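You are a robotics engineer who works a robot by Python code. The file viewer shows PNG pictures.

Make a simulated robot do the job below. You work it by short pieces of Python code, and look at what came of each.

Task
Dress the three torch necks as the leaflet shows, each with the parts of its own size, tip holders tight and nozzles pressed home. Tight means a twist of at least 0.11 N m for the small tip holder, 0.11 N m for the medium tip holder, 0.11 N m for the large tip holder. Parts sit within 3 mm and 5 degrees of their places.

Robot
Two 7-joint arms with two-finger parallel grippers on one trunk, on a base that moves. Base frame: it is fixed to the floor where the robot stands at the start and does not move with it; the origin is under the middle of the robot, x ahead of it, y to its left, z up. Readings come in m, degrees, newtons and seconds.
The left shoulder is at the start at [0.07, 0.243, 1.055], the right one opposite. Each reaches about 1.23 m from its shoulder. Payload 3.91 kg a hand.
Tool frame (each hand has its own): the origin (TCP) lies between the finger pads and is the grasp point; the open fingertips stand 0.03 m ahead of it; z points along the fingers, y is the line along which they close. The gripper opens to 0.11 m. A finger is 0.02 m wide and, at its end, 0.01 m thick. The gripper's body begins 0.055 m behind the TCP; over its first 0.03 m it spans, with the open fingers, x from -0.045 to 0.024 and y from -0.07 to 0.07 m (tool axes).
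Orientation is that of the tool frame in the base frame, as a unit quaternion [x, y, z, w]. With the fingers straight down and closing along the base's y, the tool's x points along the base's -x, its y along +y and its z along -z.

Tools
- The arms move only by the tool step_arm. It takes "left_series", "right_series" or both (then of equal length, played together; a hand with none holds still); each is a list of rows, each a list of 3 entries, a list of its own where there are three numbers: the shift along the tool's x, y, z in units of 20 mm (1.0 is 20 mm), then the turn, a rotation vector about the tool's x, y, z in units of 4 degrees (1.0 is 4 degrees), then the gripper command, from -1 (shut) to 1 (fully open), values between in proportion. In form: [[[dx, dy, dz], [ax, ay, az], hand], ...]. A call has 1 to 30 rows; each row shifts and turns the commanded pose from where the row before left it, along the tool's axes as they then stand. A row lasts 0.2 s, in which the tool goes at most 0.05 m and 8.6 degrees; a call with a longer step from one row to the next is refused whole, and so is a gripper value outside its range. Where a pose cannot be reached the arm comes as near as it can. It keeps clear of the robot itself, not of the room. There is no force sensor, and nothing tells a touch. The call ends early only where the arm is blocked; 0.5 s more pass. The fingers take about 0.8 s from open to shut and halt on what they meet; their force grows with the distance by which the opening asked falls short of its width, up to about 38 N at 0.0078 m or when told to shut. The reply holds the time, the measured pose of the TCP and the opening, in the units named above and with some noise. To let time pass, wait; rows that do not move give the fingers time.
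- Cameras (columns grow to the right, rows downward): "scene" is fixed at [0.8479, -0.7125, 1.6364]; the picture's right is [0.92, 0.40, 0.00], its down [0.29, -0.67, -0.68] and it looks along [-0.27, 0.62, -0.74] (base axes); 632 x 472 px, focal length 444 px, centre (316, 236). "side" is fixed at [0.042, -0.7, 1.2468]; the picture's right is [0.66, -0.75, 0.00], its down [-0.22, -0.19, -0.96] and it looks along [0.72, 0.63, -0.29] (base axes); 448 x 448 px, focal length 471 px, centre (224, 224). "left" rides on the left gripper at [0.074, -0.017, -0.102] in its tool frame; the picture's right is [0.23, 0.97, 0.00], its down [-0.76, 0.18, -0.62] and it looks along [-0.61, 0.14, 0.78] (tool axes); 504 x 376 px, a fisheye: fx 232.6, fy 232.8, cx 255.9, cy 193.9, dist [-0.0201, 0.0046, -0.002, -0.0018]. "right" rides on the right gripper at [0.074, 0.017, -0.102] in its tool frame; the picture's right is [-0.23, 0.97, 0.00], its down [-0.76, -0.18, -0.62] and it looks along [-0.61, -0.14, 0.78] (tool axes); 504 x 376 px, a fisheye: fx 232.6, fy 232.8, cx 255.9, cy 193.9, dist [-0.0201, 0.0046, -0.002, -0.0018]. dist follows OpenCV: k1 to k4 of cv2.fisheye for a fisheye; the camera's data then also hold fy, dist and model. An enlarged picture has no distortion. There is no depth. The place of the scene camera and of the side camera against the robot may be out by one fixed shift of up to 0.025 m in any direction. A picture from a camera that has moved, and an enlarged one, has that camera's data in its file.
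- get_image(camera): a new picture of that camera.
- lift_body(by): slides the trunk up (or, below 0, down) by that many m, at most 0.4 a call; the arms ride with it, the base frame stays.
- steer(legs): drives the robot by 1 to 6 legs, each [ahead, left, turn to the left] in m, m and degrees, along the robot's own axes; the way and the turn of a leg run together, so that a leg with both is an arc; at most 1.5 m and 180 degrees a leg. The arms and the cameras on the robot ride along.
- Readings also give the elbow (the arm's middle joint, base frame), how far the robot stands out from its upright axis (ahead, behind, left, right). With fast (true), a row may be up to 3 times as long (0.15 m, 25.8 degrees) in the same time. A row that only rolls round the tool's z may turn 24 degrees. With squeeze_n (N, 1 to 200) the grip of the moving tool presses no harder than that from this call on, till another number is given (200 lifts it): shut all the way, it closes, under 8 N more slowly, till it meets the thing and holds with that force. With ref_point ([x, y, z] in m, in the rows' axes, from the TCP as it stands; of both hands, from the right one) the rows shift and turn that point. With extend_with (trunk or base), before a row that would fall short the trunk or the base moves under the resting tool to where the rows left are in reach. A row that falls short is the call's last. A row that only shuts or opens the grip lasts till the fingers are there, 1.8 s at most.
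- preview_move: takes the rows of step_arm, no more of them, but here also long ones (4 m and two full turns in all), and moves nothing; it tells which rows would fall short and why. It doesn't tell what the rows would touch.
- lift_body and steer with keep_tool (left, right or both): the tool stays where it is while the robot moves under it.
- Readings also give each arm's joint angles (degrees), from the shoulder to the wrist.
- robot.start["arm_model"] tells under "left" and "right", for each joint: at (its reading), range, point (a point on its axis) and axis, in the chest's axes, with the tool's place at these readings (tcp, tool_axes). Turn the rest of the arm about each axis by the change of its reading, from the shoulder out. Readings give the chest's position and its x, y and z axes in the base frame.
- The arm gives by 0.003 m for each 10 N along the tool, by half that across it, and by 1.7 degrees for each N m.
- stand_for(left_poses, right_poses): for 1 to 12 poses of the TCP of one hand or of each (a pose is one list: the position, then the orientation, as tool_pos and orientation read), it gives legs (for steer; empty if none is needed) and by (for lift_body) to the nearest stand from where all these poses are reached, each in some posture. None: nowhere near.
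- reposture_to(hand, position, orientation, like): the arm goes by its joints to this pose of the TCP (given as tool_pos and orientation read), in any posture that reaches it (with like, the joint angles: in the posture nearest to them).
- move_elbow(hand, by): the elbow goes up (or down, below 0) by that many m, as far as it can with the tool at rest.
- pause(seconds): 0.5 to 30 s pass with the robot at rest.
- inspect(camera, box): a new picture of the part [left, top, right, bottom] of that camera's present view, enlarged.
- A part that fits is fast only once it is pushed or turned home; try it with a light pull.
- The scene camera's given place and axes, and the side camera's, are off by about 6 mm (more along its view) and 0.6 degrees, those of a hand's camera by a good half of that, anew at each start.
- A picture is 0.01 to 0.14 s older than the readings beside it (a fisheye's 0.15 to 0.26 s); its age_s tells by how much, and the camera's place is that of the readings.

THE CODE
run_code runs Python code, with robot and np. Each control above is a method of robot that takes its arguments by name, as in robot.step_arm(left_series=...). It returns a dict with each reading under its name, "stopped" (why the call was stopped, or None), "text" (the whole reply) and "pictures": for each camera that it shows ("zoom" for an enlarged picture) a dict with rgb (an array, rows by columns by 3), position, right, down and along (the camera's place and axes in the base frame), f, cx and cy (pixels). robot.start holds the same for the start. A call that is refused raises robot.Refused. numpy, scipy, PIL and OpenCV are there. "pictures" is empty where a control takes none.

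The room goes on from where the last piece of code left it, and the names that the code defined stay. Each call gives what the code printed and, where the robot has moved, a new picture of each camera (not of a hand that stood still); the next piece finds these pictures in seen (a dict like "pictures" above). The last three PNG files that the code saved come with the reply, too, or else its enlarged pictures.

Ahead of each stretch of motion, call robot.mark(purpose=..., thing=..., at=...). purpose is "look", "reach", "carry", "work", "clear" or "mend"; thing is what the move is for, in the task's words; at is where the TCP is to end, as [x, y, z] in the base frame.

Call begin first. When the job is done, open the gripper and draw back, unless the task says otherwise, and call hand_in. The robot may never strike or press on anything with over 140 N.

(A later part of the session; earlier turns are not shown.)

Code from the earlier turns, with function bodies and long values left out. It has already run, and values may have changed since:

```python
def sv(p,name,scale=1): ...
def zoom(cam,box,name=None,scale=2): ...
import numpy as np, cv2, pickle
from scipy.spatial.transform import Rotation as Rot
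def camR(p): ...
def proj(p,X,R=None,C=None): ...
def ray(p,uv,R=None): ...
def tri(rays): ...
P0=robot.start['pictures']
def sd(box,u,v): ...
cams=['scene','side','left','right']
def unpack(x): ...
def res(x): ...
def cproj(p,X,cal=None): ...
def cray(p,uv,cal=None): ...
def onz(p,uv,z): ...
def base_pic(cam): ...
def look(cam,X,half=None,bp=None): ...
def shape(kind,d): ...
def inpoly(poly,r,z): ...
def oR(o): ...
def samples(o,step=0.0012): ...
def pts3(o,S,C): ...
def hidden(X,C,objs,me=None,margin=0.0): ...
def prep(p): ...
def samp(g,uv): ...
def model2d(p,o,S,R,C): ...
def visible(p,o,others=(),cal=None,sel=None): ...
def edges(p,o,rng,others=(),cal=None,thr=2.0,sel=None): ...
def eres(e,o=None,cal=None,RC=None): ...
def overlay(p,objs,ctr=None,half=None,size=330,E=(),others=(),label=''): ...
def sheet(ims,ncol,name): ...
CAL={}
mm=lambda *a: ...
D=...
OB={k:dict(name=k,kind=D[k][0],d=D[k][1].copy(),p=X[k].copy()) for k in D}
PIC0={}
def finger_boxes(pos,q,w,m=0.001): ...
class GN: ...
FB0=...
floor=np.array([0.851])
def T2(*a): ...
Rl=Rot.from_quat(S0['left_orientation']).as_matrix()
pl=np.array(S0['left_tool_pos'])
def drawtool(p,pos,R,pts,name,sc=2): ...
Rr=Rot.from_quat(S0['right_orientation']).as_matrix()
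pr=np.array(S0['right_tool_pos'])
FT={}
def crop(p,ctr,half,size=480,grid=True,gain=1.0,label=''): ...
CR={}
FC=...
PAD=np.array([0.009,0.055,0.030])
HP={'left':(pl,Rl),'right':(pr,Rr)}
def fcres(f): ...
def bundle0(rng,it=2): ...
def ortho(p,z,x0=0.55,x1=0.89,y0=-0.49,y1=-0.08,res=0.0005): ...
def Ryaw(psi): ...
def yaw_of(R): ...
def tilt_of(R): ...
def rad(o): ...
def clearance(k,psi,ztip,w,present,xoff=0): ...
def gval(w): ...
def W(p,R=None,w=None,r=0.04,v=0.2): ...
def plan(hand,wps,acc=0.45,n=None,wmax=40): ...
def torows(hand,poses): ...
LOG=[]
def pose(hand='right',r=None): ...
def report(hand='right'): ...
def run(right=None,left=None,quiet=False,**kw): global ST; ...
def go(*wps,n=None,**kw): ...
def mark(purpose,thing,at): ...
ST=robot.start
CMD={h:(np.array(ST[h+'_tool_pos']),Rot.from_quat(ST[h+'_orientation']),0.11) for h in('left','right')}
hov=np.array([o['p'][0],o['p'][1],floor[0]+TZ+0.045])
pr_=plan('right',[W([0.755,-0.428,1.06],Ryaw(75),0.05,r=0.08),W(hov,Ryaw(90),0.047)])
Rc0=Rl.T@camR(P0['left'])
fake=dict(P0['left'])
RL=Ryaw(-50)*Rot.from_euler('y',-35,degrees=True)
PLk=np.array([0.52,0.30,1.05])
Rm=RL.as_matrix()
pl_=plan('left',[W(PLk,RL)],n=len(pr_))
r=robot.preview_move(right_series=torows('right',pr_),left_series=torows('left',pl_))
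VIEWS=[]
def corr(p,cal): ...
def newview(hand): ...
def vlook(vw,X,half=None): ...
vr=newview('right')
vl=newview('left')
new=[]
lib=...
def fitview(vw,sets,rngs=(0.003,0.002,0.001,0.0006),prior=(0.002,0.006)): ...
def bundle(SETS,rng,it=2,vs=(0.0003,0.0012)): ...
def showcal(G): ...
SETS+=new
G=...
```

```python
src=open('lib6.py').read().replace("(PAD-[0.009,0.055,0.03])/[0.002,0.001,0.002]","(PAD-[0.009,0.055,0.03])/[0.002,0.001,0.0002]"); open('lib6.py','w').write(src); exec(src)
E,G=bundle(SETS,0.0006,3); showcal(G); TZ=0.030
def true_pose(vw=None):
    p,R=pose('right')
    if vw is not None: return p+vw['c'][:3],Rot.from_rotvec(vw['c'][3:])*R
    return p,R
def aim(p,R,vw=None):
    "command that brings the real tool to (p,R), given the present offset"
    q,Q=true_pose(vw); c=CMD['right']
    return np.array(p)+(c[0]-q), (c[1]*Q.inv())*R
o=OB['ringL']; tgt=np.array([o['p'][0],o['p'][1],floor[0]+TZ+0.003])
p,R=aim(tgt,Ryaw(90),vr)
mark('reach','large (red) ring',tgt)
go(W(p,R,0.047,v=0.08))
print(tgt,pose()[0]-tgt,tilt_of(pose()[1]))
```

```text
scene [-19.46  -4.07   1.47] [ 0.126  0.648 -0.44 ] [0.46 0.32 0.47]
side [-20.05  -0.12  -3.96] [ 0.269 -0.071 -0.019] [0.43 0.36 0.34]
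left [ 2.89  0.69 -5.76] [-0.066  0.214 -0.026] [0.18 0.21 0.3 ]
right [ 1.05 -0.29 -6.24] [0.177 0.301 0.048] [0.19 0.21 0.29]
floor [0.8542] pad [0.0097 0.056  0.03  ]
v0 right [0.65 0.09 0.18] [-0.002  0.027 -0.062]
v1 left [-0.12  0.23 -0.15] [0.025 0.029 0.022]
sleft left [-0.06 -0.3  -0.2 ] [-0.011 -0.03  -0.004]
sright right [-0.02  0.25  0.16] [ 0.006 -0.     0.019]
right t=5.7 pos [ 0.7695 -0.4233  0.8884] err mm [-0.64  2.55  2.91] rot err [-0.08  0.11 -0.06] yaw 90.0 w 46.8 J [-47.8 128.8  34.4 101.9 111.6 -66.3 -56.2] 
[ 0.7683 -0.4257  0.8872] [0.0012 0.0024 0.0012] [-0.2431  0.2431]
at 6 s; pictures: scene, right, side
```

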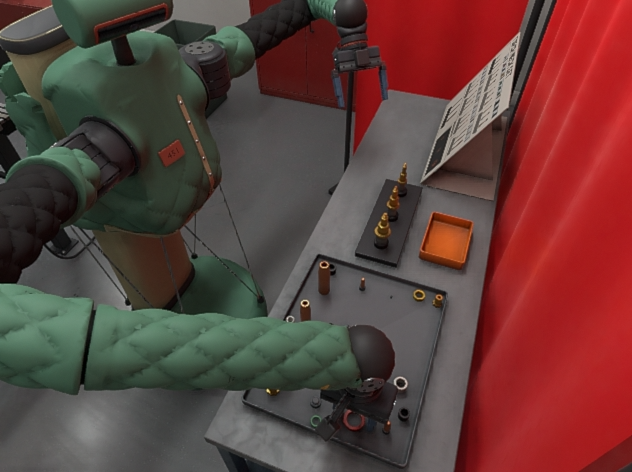

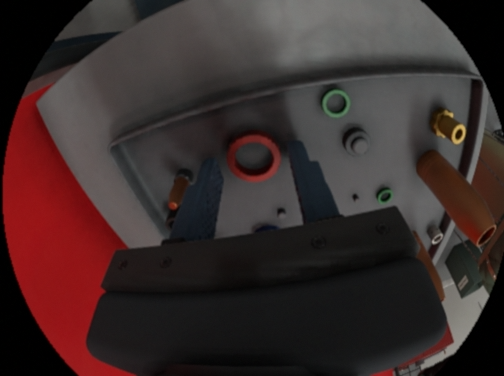

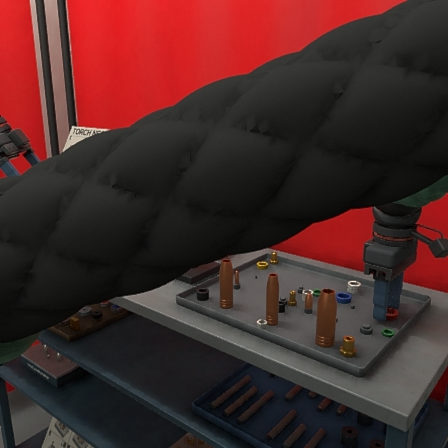

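```python
v2=newview('right'); new=[]
for k in('ringL','grnM','hldL','tipM'):
    p=vlook(v2,OB[k]['p']-[0,0,0.004]); new.append((p,OB[k],list(OB.values())+v2['fb']))
fitview(v2,new); print(v2['c'][:3]*1000,np.degrees(v2['c'][3:]))
print(v2['bp']['position'],ST['pictures']['right']['position'],seen['right']['position'])
print(ST['text'])
sheet([overlay(p,[o],o['p']-[0,0,0.004],0.025,330,others=ot) for p,o,ot in new],4,'a.png')
SETS+=new
```

```text
[ 0.4021 -0.0981  3.3584] [-0.0704 -0.207  -0.127 ]
Traceback (most recent call last):
  File "code21", line 6, in <module>
    print(v2['bp']['position'],ST['pictures']['right']['position'],seen['right']['position'])
                               ~~~~~~~~~~~~~~^^^^^^^^^
KeyError: 'right'
at 6 s; pictures: 170_zoom.png, 171_zoom.png, 172_zoom.png
```

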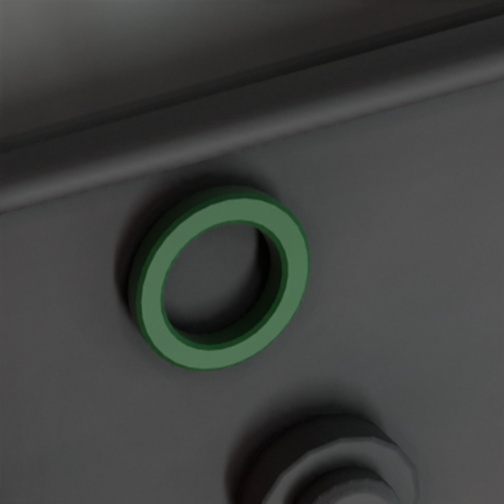

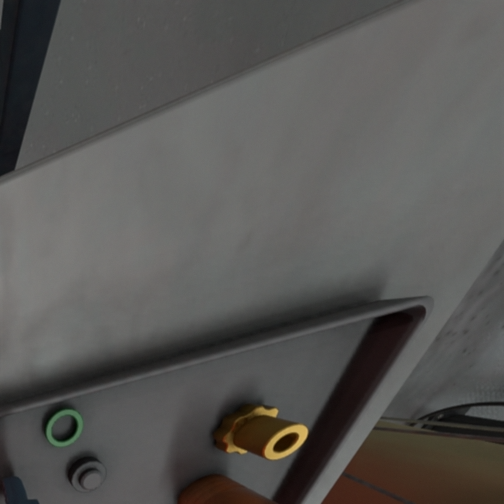

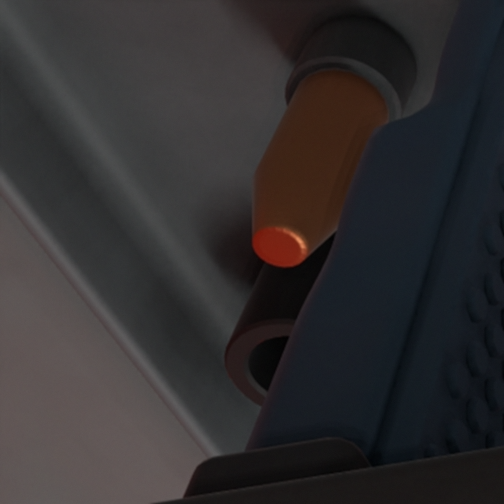

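```python
print(v2['bp']['position'],v2['bp']['age_s'],seen['right']['position'],seen['right']['age_s'],[ (p['age_s'],p['position']) for p in v2['pics']])
def settle(t=0.5,quiet=False):
    global ST
    ST=robot.pause(seconds=t); LOG.append(({k:v for k,v in ST.items() if k!='pictures'},dict(CMD)))
    if not quiet: report('right')
settle()
v3=newview('right'); new=[]
for k in('ringL','grnM','hldL','tipM'):
    p=vlook(v3,OB[k]['p']-[0,0,0.004]); new.append((p,OB[k],list(OB.values())+v3['fb']))
fitview(v3,new); print(v3['c'][:3]*1000,np.degrees(v3['c'][3:]))
print(ST['text'])
sheet([overlay(p,[o],o['p']-[0,0,0.004],0.025,330,others=ot) for p,o,ot in new],4,'a.png')
```

```text
[ 0.7511 -0.497   0.99  ] 0.219 [ 0.7511 -0.497   0.99  ] 0.219 [(0.219, array([ 0.7511, -0.497 ,  0.99  ])), (0.219, array([ 0.7511, -0.497 ,  0.99  ])), (0.219, array([ 0.7511, -0.497 ,  0.99  ])), (0.219, array([ 0.7511, -0.497 ,  0.99  ]))]
right t=6.2 pos [ 0.7696 -0.4232  0.8883] err mm [-0.54  2.65  2.81] rot err [-0.08  0.11 -0.22] yaw 89.8 w 46.8 J [-47.8 128.8  34.4 101.8 111.6 -66.2 -56.2] 
[ 0.2061 -0.5292  0.4632] [-0.0587 -0.1494 -0.0646]
clock: 6.2
left_tool_pos: [0.5189, 0.3017, 1.0497]
left_orientation: [0.402, 0.864, -0.127, 0.276]
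left_gripper_width: 0.1099
left_joint angles: [90.6, 83.8, -66.7, 140.2, -77.1, 69.9, -170.8]
left_elbow: [0.1598, 0.7769, 1.0692]
right_tool_pos: [0.7696, -0.4232, 0.8883]
right_orientation: [-0.706, 0.708, -0.003, 0.0]
right_gripper_width: 0.0468
right_joint angles: [-47.8, 128.8, 34.4, 101.8, 111.6, -66.2, -56.2]
right_elbow: [0.3515, -0.6497, 1.266]
trunk travel left (down, up): [-0.5, 0.44]
robot x, y, heading: [0.0003, 0.0004, -0.0]
stands out: [0.833, 0.27, 0.862, 0.75]
chest position: [0.0084, 0.0013, 1.0517]
chest axes: [[1.0, 0.0, -0.007], [0.0, 1.0, -0.0005], [0.007, 0.0005, 1.0]]
at 6 s; pictures: scene, side, a.png
```

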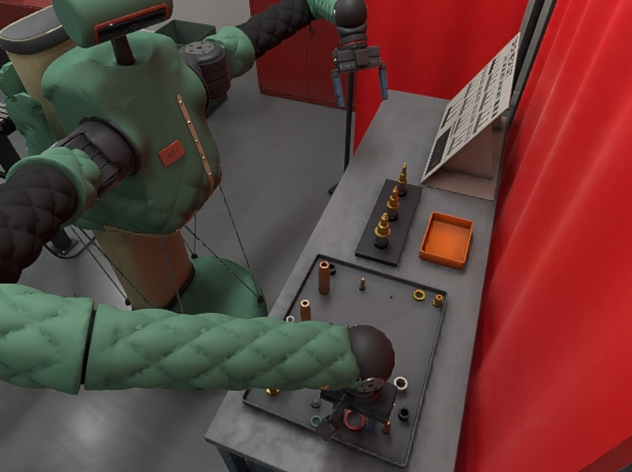

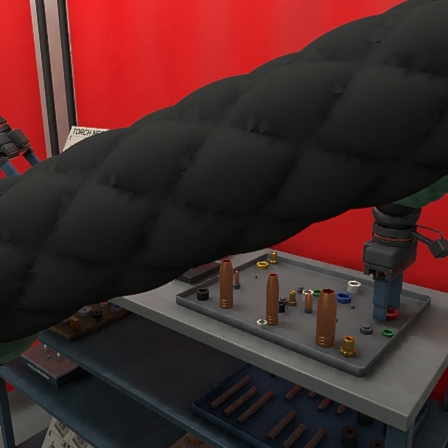

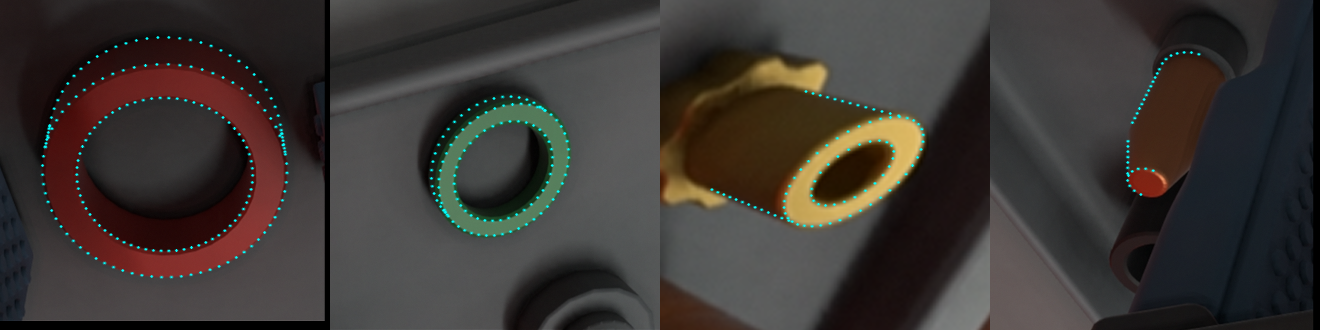

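```python
SETS+=new
o=OB['ringL']; tgt=np.array([o['p'][0],o['p'][1],floor[0]+TZ+0.0025])
p,R=aim(tgt,Ryaw(90)); print(p-CMD['right'][0])
mark('reach','large (red) ring',tgt)
ps=plan('right',[W(p,CMD['right'][1],0.047,v=0.02)]); ps=ps+[ps[-1]]*2; print(len(ps))
run(right=ps)
print(tgt,(pose()[0]-tgt)*1000,tilt_of(pose()[1]))
```

```text
[-0.0013 -0.0025 -0.0016]
4
right t=7.1 pos [ 0.7666 -0.426   0.8845] err mm [-2.24  2.39  0.59] rot err [-0.08  0.11 -0.22] yaw 89.8 w 46.8 J [-47.8 128.4  34.2 102.1 111.3 -66.1 -56.2] 
[ 0.7683 -0.4257  0.8867] [-1.6945 -0.2624 -2.2233] [-0.2428  0.2435]
at 7 s; pictures: scene, side
```

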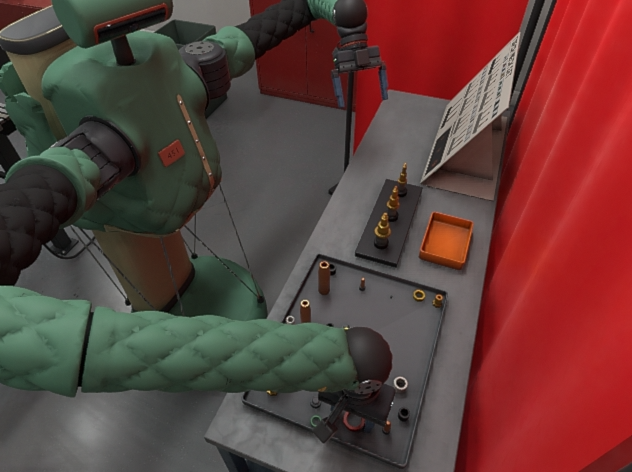

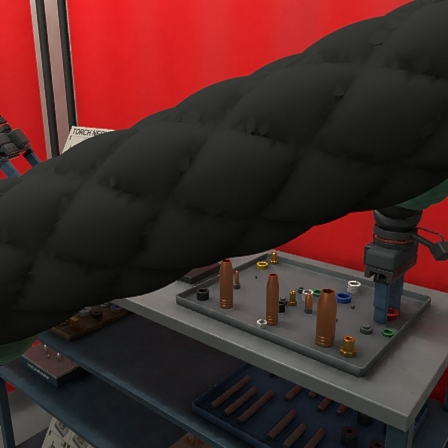

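```python
AM=robot.start['arm_model']['right']
def fk(J,chp=None,chR=None,full=False):
    R=np.eye(3); t=np.zeros(3); ax=[]; pt=[]
    for i in range(7):
        a=np.array(AM['axis'][i]); a=a/np.linalg.norm(a); p=np.array(AM['point'][i])
        ax.append(R@a); pt.append(R@p+t)
        Q=Rot.from_rotvec(a*np.radians(J[i]-AM['at'][i])).as_matrix()
        t=t+R@(p-Q@p); R=R@Q
    tcp=R@np.array(AM['tcp'])+t; Rt=R@np.array(AM['tool_axes']).T
    ax=np.array(ax); pt=np.array(pt)
    if chp is not None: tcp=chR@tcp+chp; Rt=chR@Rt; ax=ax@chR.T; pt=pt@chR.T+chp
    Jac=np.vstack([np.cross(ax,tcp-pt).T,ax.T])
    return tcp,Rt,Jac,pt
def chest(r): return np.array(r['chest position']),np.array(r['chest axes']).T
for r,c in [(robot.start,None)]+LOG:
    t,Rt,Jac,pt=fk(r['right_joint angles'],*chest(r))
    print(r['clock'],r['right_joint angles'],r['right_tool_pos'],np.round((t-r['right_tool_pos'])*1000,1),r['right_elbow'],np.round((pt[3]-r['right_elbow'])*1000,1),r['chest position'],r['chest axes'][2],r['left_tool_pos'])
print(np.round(Jac[:3]*1000*np.radians(0.1),2))
print(np.degrees(np.linalg.pinv(Jac)@np.array([-0.0013,-0.0025,-0.0016,0,0,0])))
U,S_,Vt=np.linalg.svd(Jac); print('null',Vt[-1])
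```

```text
0.0 [1.8, 127.0, 20.1, 113.5, 132.1, -91.9, 30.6] [0.548, -0.4396, 1.2404] [-8.9  2.3  4.9] [0.0907, -0.6664, 1.3911] [ 4.4 -0.5 -0.1] [0.0088, -0.0025, 1.0537] [0.0076, -0.0023, 1.0] [0.6405, 0.038, 1.1627]
4.7 [-45.0, 128.5, 35.3, 101.3, 113.9, -70.1, -57.4] [0.7664, -0.4258, 0.9301] [-6.   3.9  7.6] [0.3403, -0.652, 1.2801] [1.  3.8 2.8] [0.0081, 0.0012, 1.0517] [0.0068, 0.0003, 1.0] [0.5186, 0.3016, 1.05]
5.7 [-47.8, 128.8, 34.4, 101.9, 111.6, -66.3, -56.2] [0.7695, -0.4233, 0.8884] [-7.3  2.6  6.9] [0.3531, -0.6504, 1.2675] [1.  3.7 2.8] [0.0085, 0.0012, 1.0517] [0.0071, 0.0004, 1.0] [0.5189, 0.3015, 1.0498]
6.2 [-47.8, 128.8, 34.4, 101.8, 111.6, -66.2, -56.2] [0.7696, -0.4232, 0.8883] [-6.5  2.1  7.4] [0.3515, -0.6497, 1.266] [2.5 3.1 4.4] [0.0084, 0.0013, 1.0517] [0.007, 0.0005, 1.0] [0.5189, 0.3017, 1.0497]
7.1 [-47.8, 128.4, 34.2, 102.1, 111.3, -66.1, -56.2] [0.7666, -0.426, 0.8845] [-6.4  2.3  7.8] [0.3525, -0.6538, 1.266] [-0.7  4.7  2.3] [0.0084, 0.0013, 1.0517] [0.007, 0.0004, 1.0] [0.5189, 0.3017, 1.0498]
[[ 0.28  0.24  0.36 -0.67 -0.17  0.28  0.  ]
 [ 0.    0.7   0.63  0.67  0.25  0.18 -0.  ]
 [ 1.2   0.21  0.79 -0.33 -0.    0.    0.  ]]
[ 0.045  -0.2585 -0.1589  0.1016 -0.1793  0.0497 -0.0996]
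null [ 0.3644  0.3329 -0.6425  0.0001  0.3885  0.4038 -0.1721]
at 7 s; pictures: none, as the robot has not moved
```

```python
c=CMD['right']; p=c[0]+np.array([0.0016,0.0003,0.0018])
ps=[(p,c[1],0.047)]*2+[(p,c[1],0.0)]*2
mark('reach','large (red) ring',tgt)
run(right=ps,squeeze_n=15)
print(tgt,(pose()[0]-tgt)*1000,tilt_of(pose()[1]))
print(ST['text'])
```

```text
right t=8.9 pos [ 0.7689 -0.4267  0.8866] err mm [-1.54  1.39  0.89] rot err [-0.16  0.19 -0.06] yaw 90.0 w 35.6 J [-47.8 128.6  34.3 101.8 111.5 -66.4 -56.5] 
[ 0.7683 -0.4257  0.8867] [ 0.6055 -0.9624 -0.1233] [-0.1621  0.3242]
clock: 8.9
left_tool_pos: [0.5188, 0.3017, 1.0498]
left_orientation: [0.402, 0.864, -0.127, 0.276]
left_gripper_width: 0.1099
left_joint angles: [90.6, 83.8, -66.7, 140.2, -77.1, 69.9, -170.8]
left_elbow: [0.1598, 0.7769, 1.0692]
right_tool_pos: [0.7689, -0.4267, 0.8866]
right_orientation: [-0.707, 0.707, -0.003, -0.001]
right_gripper_width: 0.0356
right_joint angles: [-47.8, 128.6, 34.3, 101.8, 111.5, -66.4, -56.5]
right_elbow: [0.3523, -0.6518, 1.2698]
right joints allow a turn about the tool's z of: [240.0, -120.0]
trunk travel left (down, up): [-0.5, 0.44]
robot x, y, heading: [0.0003, 0.0004, -0.0]
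stands out: [0.833, 0.27, 0.862, 0.751]
chest position: [0.0083, 0.0013, 1.0517]
chest axes: [[1.0, 0.0, -0.0069], [0.0, 1.0, -0.0005], [0.0069, 0.0005, 1.0]]
at 9 s; pictures: scene, right, side
```

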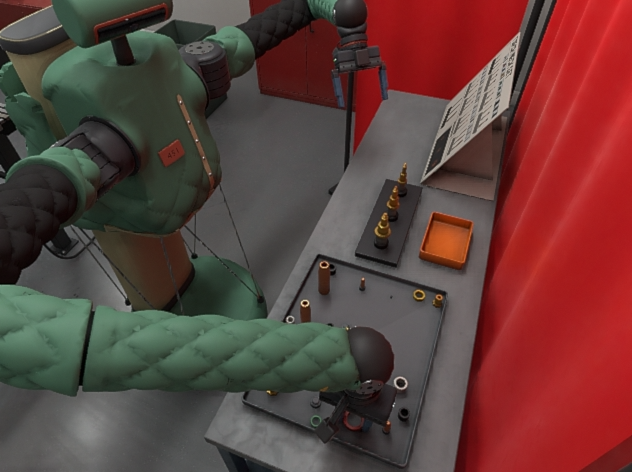

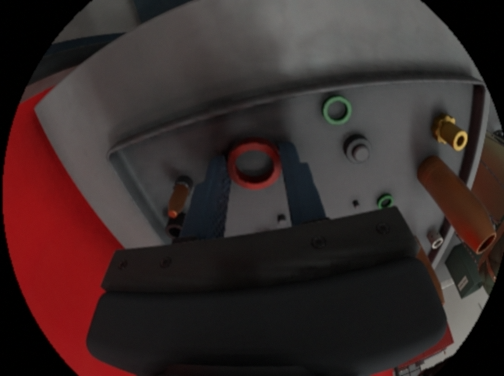

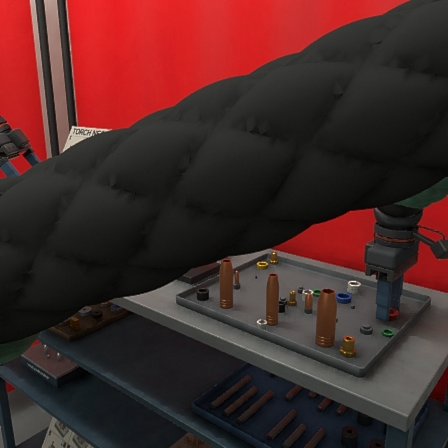

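```python
v4=newview('right')
ms=[(Rot.from_matrix(Rr),pr,P0['right'])]+[(v['R'],v['tcp'],v['bp']) for v in VIEWS if v['hand']=='right' and 'bp' in v]
for R,p,b in ms: print(np.degrees((R.inv()*Rot.from_matrix(camR(b))).as_rotvec()),R.inv().apply(b['position']-p)*1000)
ml=[(Rot.from_matrix(Rl),pl,P0['left']),(vl['R'],vl['tcp'],vl['bp'])]
for R,p,b in ml: print(np.degrees((R.inv()*Rot.from_matrix(camR(b))).as_rotvec()),R.inv().apply(b['position']-p)*1000)
new=[]
for k in('grnM','hldL','grnS'):
    p=vlook(v4,OB[k]['p']-[0,0,0.004]); new.append((p,OB[k],list(OB.values())+v4['fb']))
fitview(v4,new); print(v4['c'][:3]*1000,np.degrees(v4['c'][3:]))
SETS+=new
ph=vlook(v4,OB['ringL']['p'],40); sv(ph,'a.png',2)
```

```text
[-27.335  -34.4506  98.8808] [  74.3   16.7 -102.2]
[-27.2473 -34.6085  98.8166] [  72.613    17.174  -101.5103]
[-27.4755 -34.5829  98.7928] [  74.1306   17.9694 -101.3635]
[-27.4959 -34.5465  98.6424] [  74.1818   17.7602 -101.363 ]
[-27.4213 -34.4871  98.7679] [  73.9834   18.4083 -102.9356]
[-32.5008 -25.9011  73.7329] [  73.9037  -18.9963 -101.7906]
[-32.3881 -25.6978  73.7052] [  73.295   -18.2186 -101.743 ]
[ 0.8176 -0.0332 -0.4435] [ 0.0038  0.0008 -0.0476]
at 9 s; pictures: a.png
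```

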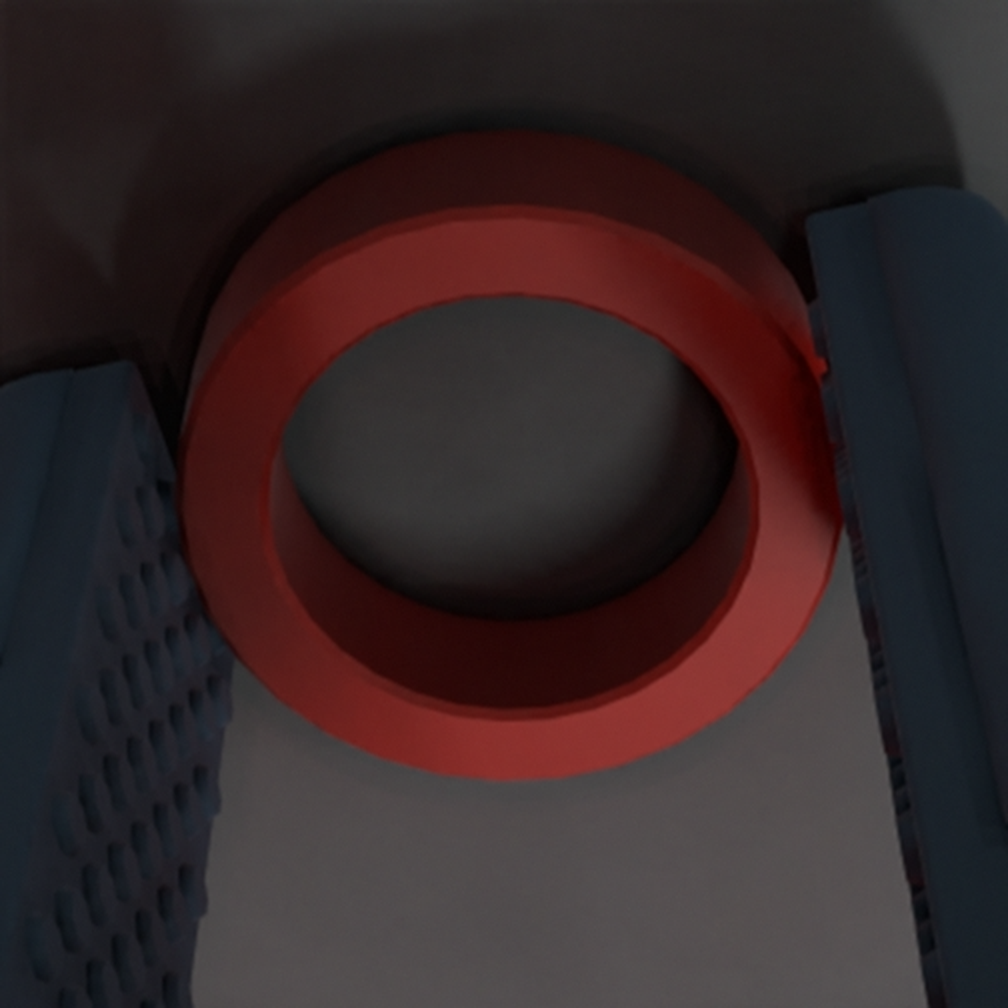

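```python
MOUNT={'right':(np.array([0.074,0.0175,-0.102]),Rot.concatenate([R.inv()*Rot.from_matrix(camR(b)) for R,p,b in ms]).mean()),
       'left':(np.array([0.074,-0.0175,-0.102]),Rot.concatenate([R.inv()*Rot.from_matrix(camR(b)) for R,p,b in ml]).mean())}
lib=r'''
def vpose(vw): return vw['tcp']+vw['c'][:3],Rot.from_rotvec(vw['c'][3:])*vw['R']
def corr(p,cal):
    c=p['cam']; v=cal[c]
    if c in('scene','side'):
        if '_R' not in p: p['_R']=camR(p)
        return Rot.from_rotvec(v[3:]).as_matrix()@p['_R'], p['position']+v[:3]
    t,Rt=vpose(p['view']); R=(Rt*MOUNT[c][1]).as_matrix()
    return R@Rot.from_rotvec(v[3:]).as_matrix(), t+Rt.apply(MOUNT[c][0])+R@v[:3]
def initview(vw,p,R,bp):
    h=vw['hand']; R2=Rot.from_matrix(camR(bp))*MOUNT[h][1].inv(); p2=bp['position']-R2.apply(MOUNT[h][0])
    vw.update(tcp=(p+p2)/2,R=Rot.concatenate([R,R2]).mean(),rd=(p,R),rd2=(p2,R2))
def newview(hand):
    bp=base_pic(hand); p,R=pose(hand)
    vw=dict(hand=hand,c=np.zeros(6),w=ST[hand+'_gripper_width'],bp=bp,pics=[],id='v%d'%len(VIEWS),J=ST[hand+'_joint angles'],cmd=CMD[hand],t=ST['clock'])
    initview(vw,p,R,bp); bp['view']=vw; vw['fb']=finger_boxes(vw['tcp'],vw['R'].as_quat(),vw['w']+0.002); VIEWS.append(vw); return vw
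def fcres(f):
    hand,s,c,sx,uv=f; p=FT[hand,s,c]; u0,v0,k=CR[hand,s,c]; uv=np.array(uv)/k+[u0,v0]
    pos,R=vpose(SV[hand]); Xw=pos+R.apply(PAD*[sx,s,1]); Rc,C=corr(p,CAL)
    return (proj(p,Xw,Rc,C)-uv)/p['f']*((Xw-C)@Rc[:,2])
'''
old={id(v):(corr(v['bp'],CAL) if 'bp' in v else corr(PIC0['ringM',v['hand']],CAL)) for v in VIEWS}
open('lib7.py','w').write(lib); exec(lib)
SV={v['hand']:v for v in VIEWS if v['id'][0]=='s'}
for v in VIEWS:
    h=v['hand']; initview(v,v['tcp'],v['R'],v.get('bp',P0[h]))
    Rc,C=old[id(v)]; Rn=Rc@Rot.from_rotvec(CAL[h][3:]).as_matrix().T; Rt=Rot.from_matrix(Rn)*MOUNT[h][1].inv()
    v['c'][:]=np.r_[C-Rn@CAL[h][:3]-Rt.apply(MOUNT[h][0])-v['tcp'],(Rt*v['R'].inv()).as_rotvec()]
for (hand,s,c),p in FT.items():
    if c==hand: p['view']=SV[hand]
src=open('lib6.py').read().replace("G.fac(['pad',f[2]],","G.fac(['pad',f[2],'s'+f[0]],").replace("    G.var('floor',floor);","    for vw in SV.values(): G.var(vw['id'],vw['c']); G.fac([vw['id']],lambda vw=vw:vw['c']/np.repeat(vs,3))\n    G.var('floor',floor);").replace("vs=(0.0003,0.0012)","vs=(0.0005,0.0012)")
open('lib6.py','w').write(src); exec(src)
for i in range(2): E,G=bundle(SETS,0.0006,3)
showcal(G)
for f in FC: print(np.round(fcres(f)*1000,2),end='; ')
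print()
vr['cmd']=LOG[0][1]['right']; v3['cmd']=LOG[2][1]['right']; v4['cmd']=LOG[-1][1]['right']
for v in(vr,v3,v4):
    t,R=vpose(v); print(v['id'],'vis-cmd',np.round((t-v['cmd'][0])*1000,2),np.round(np.degrees((R*v['cmd'][1].inv()).as_rotvec()),2),'vis-rd',np.round((t-v['rd'][0])*1000,2),'vis-rd2',np.round((t-v['rd2'][0])*1000,2),np.round(G.sd(v['id'])[:3]*1000,2))
```

```text
scene [-19.44  -3.96   1.56] [ 0.084  0.637 -0.429] [0.54 0.46 0.64]
side [-19.69  -0.29  -4.03] [ 0.25  -0.072 -0.029] [0.61 0.59 0.44]
left [ 1.27  0.47 -5.41] [-0.099  0.224 -0.012] [0.19 0.21 0.31]
right [ 0.36 -0.52 -6.23] [0.196 0.255 0.058] [0.18 0.21 0.29]
floor [0.8542] pad [0.0097 0.0559 0.03  ]
v0 right [0.46 0.6  0.01] [-0.007  0.036 -0.039]
v1 left [ 0.3   0.43 -0.44] [0.048 0.032 0.065]
sleft left [-0.24 -0.43 -0.18] [-0.029 -0.056 -0.007]
sright right [0.22 0.2  0.09] [ 0.031 -0.006  0.018]
v5 right [-0.52 -0.63  0.25] [-0.002 -0.051  0.048]
v6 right [-0.22 -0.18  0.27] [-0.002  0.018 -0.003]
[-0.3  -0.02]; [-0.01  0.13]; [-0.27 -0.13]; [-0.14 -0.17]; [ 0.02 -0.17]; [-0.14 -0.26]; [0.15 0.13]; [0.19 0.03]; [0.3  0.04]; [0.45 0.12]; [ 0.13 -0.07]; [0.01 0.04]; [-0.02  0.06]; [-0.01 -0.07]; [-0.03  0.05]; [-0.02 -0.01]; [-0.08 -0.03]; [0.01 0.08]; [-0.03 -0.13]; 
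v0 vis-cmd [-1.73  1.25  1.31] [ 0.13  0.31 -0.08] vis-rd [ 0.77  1.23 -0.25] vis-rd2 [ 0.15 -0.03  0.28] [0.25 0.25 0.24]
v5 vis-cmd [-1.28  2.02  2.8 ] [-0.05  0.06 -0.11] vis-rd [-0.73 -0.63 -0.02] vis-rd2 [-0.3  -0.63  0.52] [0.25 0.25 0.25]
v6 vis-cmd [-2.27  1.22  1.61] [-0.17  0.23 -0.05] vis-rd [-0.73 -0.17  0.72] vis-rd2 [ 0.28 -0.18 -0.19] [0.25 0.26 0.29]
at 9 s; pictures: none, as the robot has not moved
```

```python
lib=r'''
def height(o): return {'tube':o['d'][2],'noz':o['d'][4] if o['kind']=='noz' else 0,'hld':0.025,'tip':0.035}[o['kind']]
def mkobj(k,p,tilt=(0,0)): return dict(name=k,kind=OB[k]['kind'],d=OB[k]['d'],p=np.array(p,float),tilt=np.array(tilt,float))
def to_hand(o,vw):
    t,R=vpose(vw); return R.inv().apply(o['p']-t),R.inv().apply(oR(o)[:,2])
def from_hand(k,H,t,R):
    a=R.apply(H[1]); return mkobj(k,t+R.apply(H[0]),a[:2]/a[2])
def fitobj(o,sets,sp=(0.002,0.002,0.0003),st=0.01,rngs=(0.002,0.0012,0.0007,0.0005),sel=None):
    p0=o['p'].copy(); t0=o['tilt'].copy()
    for rng in rngs:
        E=[e for e in(edges(p,o,rng,ot,sel=sel) for p,ot in sets) if e]
        G=GN(); G.var('p',o['p']); G.var('t',o['tilt'],1e-4); G.fac(['p'],lambda:(o['p']-p0)/np.array(sp)); G.fac(['t'],lambda:(o['tilt']-t0)/st)
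        for e in E: G.fac(['p','t'],lambda e=e:eres(e)*e['mpp']/0.0003,max(rng/0.0003*0.3,0.4))
        G.solve(2)
    return E,G
def bottom(o): return o['p']-oR(o)[:,2]*height(o)
def cmd_for(p,R): return np.array(p)-DELTA[0],DELTA[1].inv()*R
def tool_for(bot,R,H,h):
    "tool place that puts the held part's bottom centre at bot"
    return np.array(bot)-R.apply(H[0]-H[1]*h)
def hold(ps,n=2): return ps+[ps[-1]]*n
'''
open('lib8.py','w').write(lib); exec(lib)
WORLD={k:OB[k] for k in OB}   # things standing still
k='ringL'; del WORLD[k]
ho=mkobj(k,OB[k]['p']); E,G=fitobj(ho,[(ph,v4['fb'])],st=0.003)
H=to_hand(ho,v4); print('in hand',H[0]*1000,H[1],ho['p']-OB[k]['p'],G.sd('p')*1000)
sheet([overlay(ph,[ho],ho['p']-[0,0,0.004],0.025,500,others=v4['fb'],E=E)],1,'a.png')
DELTA=[np.array([-0.0018,0.0015,0.0018]),Rot.from_rotvec(np.radians([0,0.2,-0.08]))]
nk=OB['neckL']; R=Ryaw(90); h=height(ho)
zsh=nk['p'][2]-nk['d'][3]
tg=tool_for([nk['p'][0],nk['p'][1],zsh+0.005],R,H,h); p,Rc=cmd_for(tg,R); c=CMD['right'][0]
zt=p[2]+0.075
ps=plan('right',[W([c[0],c[1],0.97],r=0.05),W([p[0]+0.02,p[1]-0.12,zt+0.005],r=0.08),W([p[0],p[1],zt],Rc,r=0.03),W(p,Rc,v=0.07)])
print(len(ps),np.round([q[0] for q in ps],3))
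```

```text
in hand [-0.8681  0.0212 23.9962] [ 0.0056 -0.0026 -1.    ] [-0.0003  0.0001 -0.0001] [0.0542 0.1161 0.1973]
20 [[ 0.77  -0.428  0.895]
 [ 0.77  -0.428  0.921]
 [ 0.768 -0.418  0.958]
 [ 0.762 -0.387  0.981]
 [ 0.754 -0.35   0.992]
 [ 0.747 -0.312  1.003]
 [ 0.739 -0.275  1.013]
 [ 0.731 -0.237  1.024]
 [ 0.723 -0.2    1.034]
 [ 0.716 -0.161  1.042]
 [ 0.709 -0.123  1.046]
 [ 0.702 -0.085  1.047]
 [ 0.697 -0.056  1.045]
 [ 0.694 -0.038  1.04 ]
 [ 0.693 -0.03   1.029]
 [ 0.693 -0.027  1.016]
 [ 0.693 -0.027  1.002]
 [ 0.693 -0.027  0.988]
 [ 0.693 -0.027  0.974]
 [ 0.693 -0.027  0.969]]
at 9 s; pictures: a.png
```

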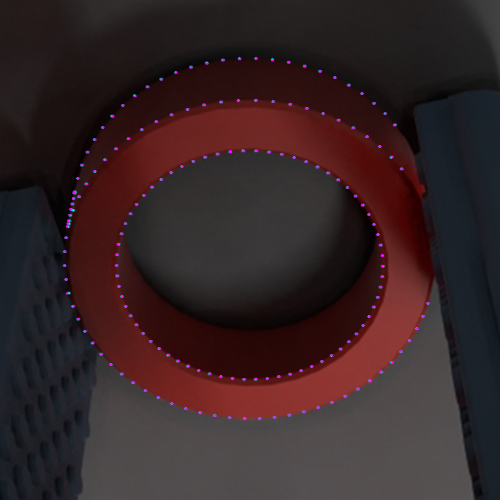

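```python
mark('carry','large (red) ring',tg)
run(right=hold(ps,1)); settle()
vh=newview('right'); vL=newview('left')
ho=from_hand(k,H,*vpose(vh))
ph=vlook(vh,ho['p']-[0,0,0.005],50); pM=vlook(vh,OB['neckM']['p']-[0,0,0.05]); pLl=vlook(vL,ho['p']-[0,0,0.012],42)
psn=look('scene',ho['p']-[0,0,0.012]); psd=look('side',ho['p']-[0,0,0.012])
ims=[overlay(p,[ho,nk],ho['p']-[0,0,0.01],0.04,500,others=vh['fb']) for p in(ph,pLl,psn,psd)]
sheet(ims,2,'a.png')
```

```text
right t=12.9 pos [ 0.6939 -0.043   1.0428] err mm [  1.38 -15.74  73.67] rot err [-0.24  0.12  0.08] yaw 90.2 w 35.6 J [-66.1 146.3  81.  108.4 109.6 -88.2 -17.1] 
right t=13.4 pos [ 0.6938 -0.0431  1.0427] err mm [  1.28 -15.84  73.57] rot err [-0.24  0.12  0.08] yaw 90.2 w 35.6 J [-66.1 146.3  81.  108.4 109.6 -88.2 -17.1]
at 13 s; pictures: scene, right, side, a.png
```

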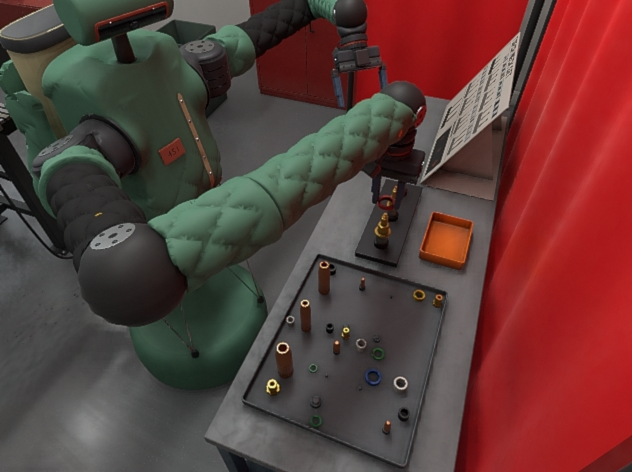

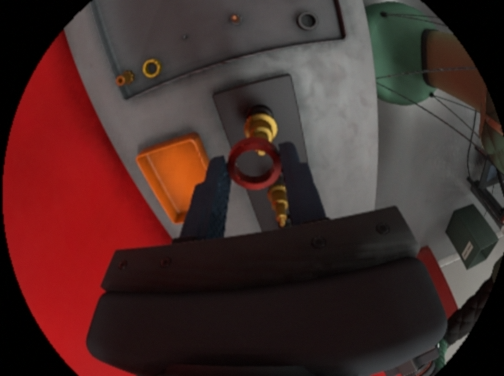

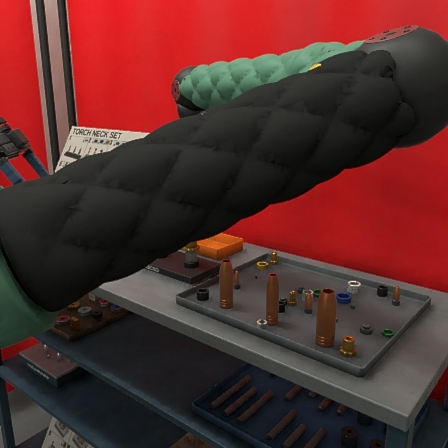

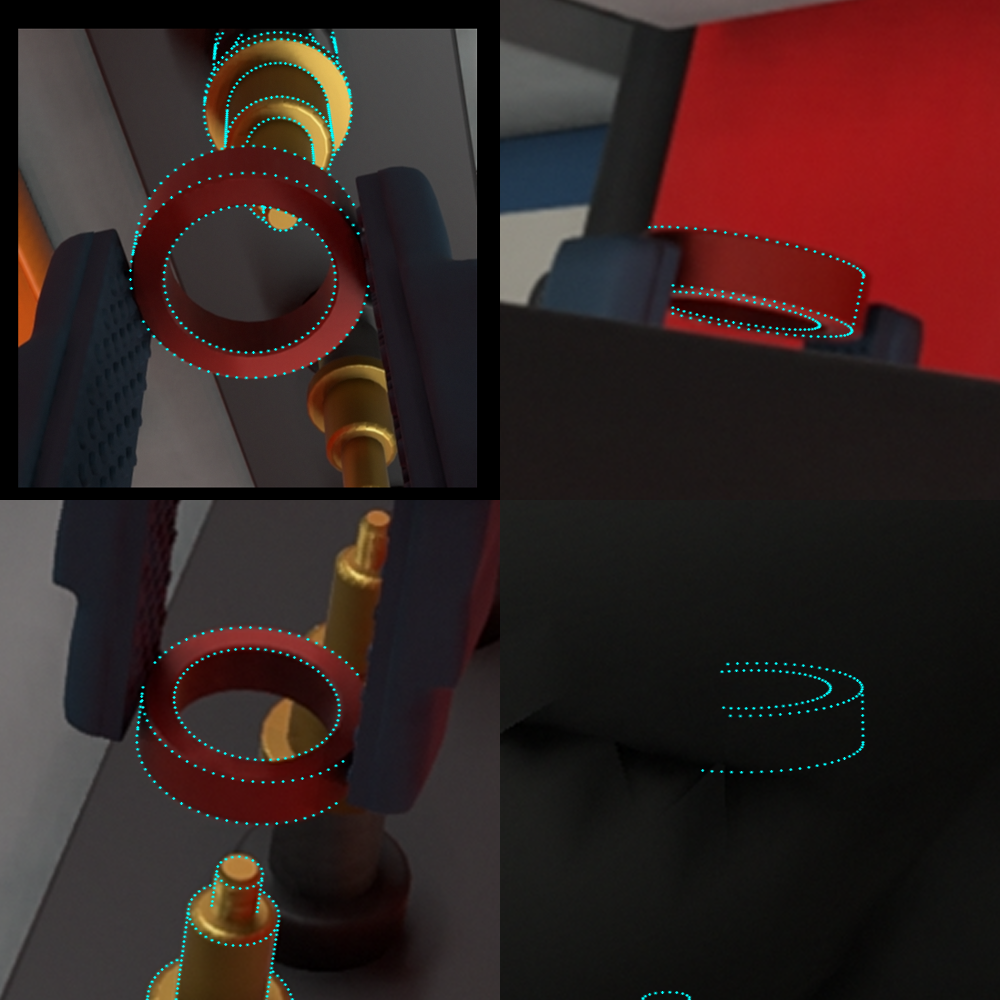

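```python
print(LOG[-2][0]['text'])
for i,q in enumerate(ps): print(i+1,q[0],end='; ')
print()
i_=np.argmin([np.linalg.norm(q[0]+DELTA[0]-pose()[0]) for q in ps]); print(i_+1,(pose()[0]-ps[i_][0])*1000)
print(robot.stand_for(right_poses=[list(OB[k]['p']+[0,0,0.03])+list(Ryaw(90).as_quat()) for k in('neckS','neckL','hldM','hldL','ringL')])['text'])
```

```text
clock: 12.9
left_tool_pos: [0.519, 0.3033, 1.0497]
left_orientation: [0.402, 0.864, -0.127, 0.276]
left_gripper_width: 0.1099
left_joint angles: [90.4, 83.9, -66.8, 140.5, -77.5, 69.7, -170.7]
left_elbow: [0.1592, 0.778, 1.0735]
right_tool_pos: [0.6939, -0.043, 1.0428]
right_orientation: [0.708, -0.706, 0.002, 0.001]
right_gripper_width: 0.0356
right_joint angles: [-66.1, 146.3, 81.0, 108.4, 109.6, -88.2, -17.1]
right_elbow: [0.5031, -0.5118, 1.2415]
right hand out of reach, approached as far as the arm can: row 14 (row 14: joint 1, 2 at its end (1 is at the shoulder); short by 0.005 m and 0.0 degrees)
right joints allow a turn about the tool's z of: [190.0, -150.0]
trunk travel left (down, up): [-0.5, 0.44]
robot x, y, heading: [0.0003, 0.0004, -0.0]
stands out: [0.749, 0.27, 0.864, 0.591]
chest position: [0.0081, 0.002, 1.0546]
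chest axes: [[1.0, 0.0, -0.0075], [0.0, 1.0, -0.0024], [0.0075, 0.0024, 1.0]]
1 [ 0.7704 -0.4281  0.8946]; 2 [ 0.7704 -0.4281  0.9212]; 3 [ 0.7684 -0.418   0.9584]; 4 [ 0.762  -0.3871  0.9813]; 5 [ 0.7543 -0.3497  0.9921]; 6 [ 0.7465 -0.3122  1.0027]; 7 [ 0.7388 -0.2747  1.0132]; 8 [ 0.7311 -0.2373  1.0238]; 9 [ 0.7234 -0.1997  1.0339]; 10 [ 0.7159 -0.1615  1.0416]; 11 [ 0.7087 -0.1227  1.0461]; 12 [ 0.7021 -0.0847  1.0465]; 13 [ 0.6973 -0.0557  1.0453]; 14 [ 0.6943 -0.0382  1.0399]; 15 [ 0.6929 -0.0298  1.0292]; 16 [ 0.6925 -0.0273  1.0156]; 17 [ 0.6925 -0.0273  1.0017]; 18 [ 0.6925 -0.0273  0.9878]; 19 [ 0.6925 -0.0273  0.9744]; 20 [ 0.6925 -0.0273  0.9691]; 
14 [-0.5384 -4.9404  2.7514]
legs: []
by: 0.0
at 13 s; pictures: scene, side
```

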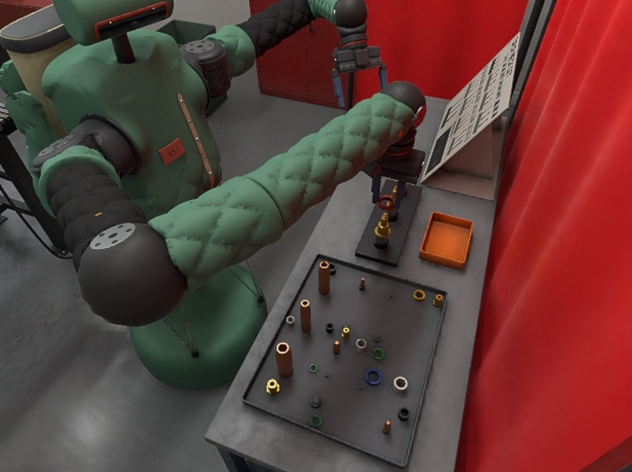

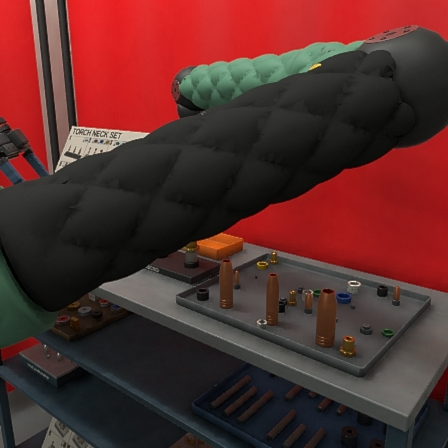

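```python
RNG=np.array(AM['range'])
def ik(p,R,J0,chp,chR,it=60):
    J=np.array(J0,float); mid=RNG.mean(1); half=(RNG[:,1]-RNG[:,0])/2
    for i in range(it):
        t,Rt,Jac,pt=fk(J,chp,chR); e=np.r_[p-t,Rot.from_matrix(R.as_matrix()@Rt.T).as_rotvec()]
        Jp=Jac.T@np.linalg.inv(Jac@Jac.T+1e-5*np.eye(6)); dq=np.degrees(Jp@e)
        mg=np.minimum(J-RNG[:,0],RNG[:,1]-J); g=-np.sign(J-mid)*np.exp(-mg/12)*8; g[6]=0
        dq+=(np.eye(7)-Jp@Jac)@np.clip(g,-4,4)*(i<it-5)
        J+=dq*min(1,15/np.abs(dq).max())
    return J,np.linalg.norm(e[:3]),pt
keys=[('neckS',1.06,90),('neckS',0.94,90),('neckL',1.06,90),('hldM',0.89,0),('slvM',0.89,0),('ringL',0.886,90),('hldL',0.89,90),('difS',0.89,0),('slvL',0.89,90),('nozL',1.0,0)]
for bx,by,hd,dz in[(0,0,25,0),(0,0,35,0),(0,0.15,20,0),(-0.05,0.15,20,0),(0,0.3,0,0),(-0.05,0.2,15,0),(-0.05,0.1,25,0),(-0.05,0.15,25,0),(-0.05,0.15,20,-0.1),(-0.05,0.15,20,0.1)]:
    chR=Rot.from_euler('z',hd,degrees=True).as_matrix(); chp=np.array([bx,by,1.053+dz])+chR@[0.008,0,0]; out=[]
    for k_,z,psi in keys:
        J,e,pt=ik(np.r_[OB[k_]['p'][:2],z],Ryaw(psi),[-47.8,128.6,34.3,101.8,111.5,-66.4,-56.5+90-psi],chp,chR)
        mg=np.minimum(J-RNG[:,0],RNG[:,1]-J)[:6]; out.append(f'{mg.min():4.0f}(J{mg.argmin()+1},{J[1]:.0f})')
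    print((bx,by,hd,dz),' '.join(out))
chp,chR=chest(ST)
print('branch B')
for k_,z,psi in keys:
    J,e,pt=ik(np.r_[OB[k_]['p'][:2],z],Ryaw(psi),[100,35,-90,108,100,-88,-17+90-psi],chp,chR); print(k_,np.round(J),np.round(pt[3],2))
b=base_pic('scene'); print('pole',onz(b,np.array([346.,186]),0.0),'bin',onz(b,np.array([215.,110]),0.0),'cab',onz(b,np.array([265.,98]),0.0),onz(b,np.array([348.,108]),0.0))
```

```text
(0, 0, 25, 0)    5(J2,142)    3(J2,144)   22(J2,125)   24(J2,123)   23(J6,91)   12(J6,77)    4(J6,63)    5(J4,73)    7(J4,111)   -4(J6,72)
(0, 0, 35, 0)   16(J2,131)   15(J2,132)   19(J4,115)   33(J4,106)    9(J6,72)    4(J6,63)   -3(J6,49)    1(J6,57)    3(J4,79)  -11(J6,59)
(0, 0.15, 20, 0)   14(J2,133)   12(J2,135)   23(J4,118)   29(J1,118)   25(J6,92)   12(J6,78)    3(J6,62)    6(J6,66)    9(J4,84)   -6(J6,69)
(-0.05, 0.15, 20, 0)   12(J2,135)   11(J2,136)   27(J2,120)   24(J1,122)   37(J6,105)   16(J6,83)    6(J6,67)    9(J6,71)   15(J4,99)   -3(J6,74)
(0, 0.3, 0, 0)    5(J2,142)    3(J2,144)   18(J2,129)   11(J1,136)   12(J1,129)   21(J1,120)   27(J6,94)   29(J4,97)   23(J4,116)   26(J6,105)
(-0.05, 0.2, 15, 0)   11(J2,136)   10(J2,137)   25(J2,122)   20(J1,126)   28(J1,113)   32(J6,99)    9(J6,73)   11(J6,76)   19(J4,104)    0(J6,78)
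(-0.05, 0.1, 25, 0)   13(J2,134)   12(J2,135)   27(J4,119)   28(J1,118)   23(J6,90)   12(J6,77)    3(J6,62)    6(J6,68)   13(J4,86)   -5(J6,70)
(-0.05, 0.15, 25, 0)   17(J2,130)   17(J2,130)   27(J4,115)   32(J1,114)   18(J6,86)   11(J6,76)    2(J6,61)    4(J6,64)   13(J6,79)   -7(J6,68)
(-0.05, 0.15, 20, -0.1)   12(J2,135)   12(J2,135)   24(J2,123)   26(J2,121)   30(J6,108)    8(J6,86)   -3(J6,71)   -0(J6,75)   17(J4,105)  -12(J6,79)
(-0.05, 0.15, 20, 0.1)   12(J2,135)    9(J2,138)   26(J4,119)   17(J1,124)   29(J1,107)   25(J6,82)   14(J6,64)   15(J6,67)   16(J4,100)    6(J6,70)
branch B
neckS [114.  13. -98.  95. 113. -86. -10.] [ 0.56 -0.32  1.27]
neckS [105.  13. -99.  98. 104. -82.  -7.] [ 0.59 -0.32  1.19]
neckL [ 116.   32. -100.  106.  112.  -87.  -18.] [ 0.51 -0.49  1.26]
hldM [  99.   35. -101.   91.   98.  -84.   55.] [ 0.53 -0.52  1.13]
slvM [  99.   53. -101.   90.   96.  -86.   36.] [ 0.42 -0.65  1.11]
ringL [  99.   62. -100.  100.   94.  -87.  -53.] [ 0.35 -0.7   1.1 ]
hldL [ 99.  76. -98. 121.  93. -90. -45.] [ 0.23 -0.75  1.08]
difS [ 101.   66. -100.  129.   94.  -87.   62.] [ 0.32 -0.72  1.1 ]
slvL [ 102.   47. -101.  125.   96.  -83.  -14.] [ 0.46 -0.61  1.13]
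nozL [ 113.   71. -100.  120.  102.  -96.   49.] [ 0.26 -0.74  1.13]
pole [ 0.2226  1.1    -0.    ] bin [-0.8883  1.5057  0.    ] cab [-0.6425  1.7767  0.    ] [-0.0505  1.8739  0.    ]
at 13 s; pictures: none, as the robot has not moved
```

```python
JA,_,_=ik(np.array([0.69,-0.08,1.11]),Ryaw(90),ST['right_joint angles'],chp,chR)
JB,_,_=ik(np.array([0.69,-0.024,1.10]),Ryaw(90),[116,32,-100,106,112,-87,-18],chp,chR)
print(JA,JB)
for s in np.linspace(0,1,9):
    t,Rt,_,pt=fk(JA+(JB-JA)*s,chp,chR); print(round(s,2),np.round(t,2),np.round(Rt[:,2],2),np.round(pt[3],2))
CMD['right']=(ps[13][0],ps[13][1],0.0)
print(robot.preview_move(right_series=torows('right',plan('right',[W([0.69,-0.08,1.11])])))['text'])
```

```text
[-47.1871 147.217   62.66   106.2127 123.7637 -80.0158 -28.2543] [ 121.2725   30.6856 -103.2327  104.5159  116.7325  -86.7803  -20.0171]
0.0 [ 0.69 -0.08  1.11] [-0.  0. -1.] [ 0.43 -0.5   1.37]
0.12 [ 0.69 -0.32  1.2 ] [ 0.13 -0.01 -0.99] [ 0.26 -0.62  1.39]
0.25 [ 0.63 -0.52  1.2 ] [ 0.21  0.11 -0.97] [ 0.13 -0.71  1.32]
0.38 [ 0.6  -0.61  1.13] [ 0.26  0.31 -0.92] [ 0.07 -0.76  1.19]
0.5 [ 0.62 -0.58  1.05] [ 0.22  0.52 -0.82] [ 0.11 -0.78  1.06]
0.62 [ 0.68 -0.45  1.01] [ 0.09  0.65 -0.76] [ 0.23 -0.75  0.99]
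0.75 [ 0.72 -0.28  1.03] [-0.06  0.6  -0.8 ] [ 0.37 -0.69  1.02]
0.88 [ 0.71 -0.12  1.07] [-0.12  0.37 -0.92] [ 0.47 -0.6   1.13]
1.0 [ 0.69 -0.02  1.1 ] [-0.  0. -1.] [ 0.49 -0.48  1.3 ]
every row is in reach
at 13 s; pictures: scene, side
```

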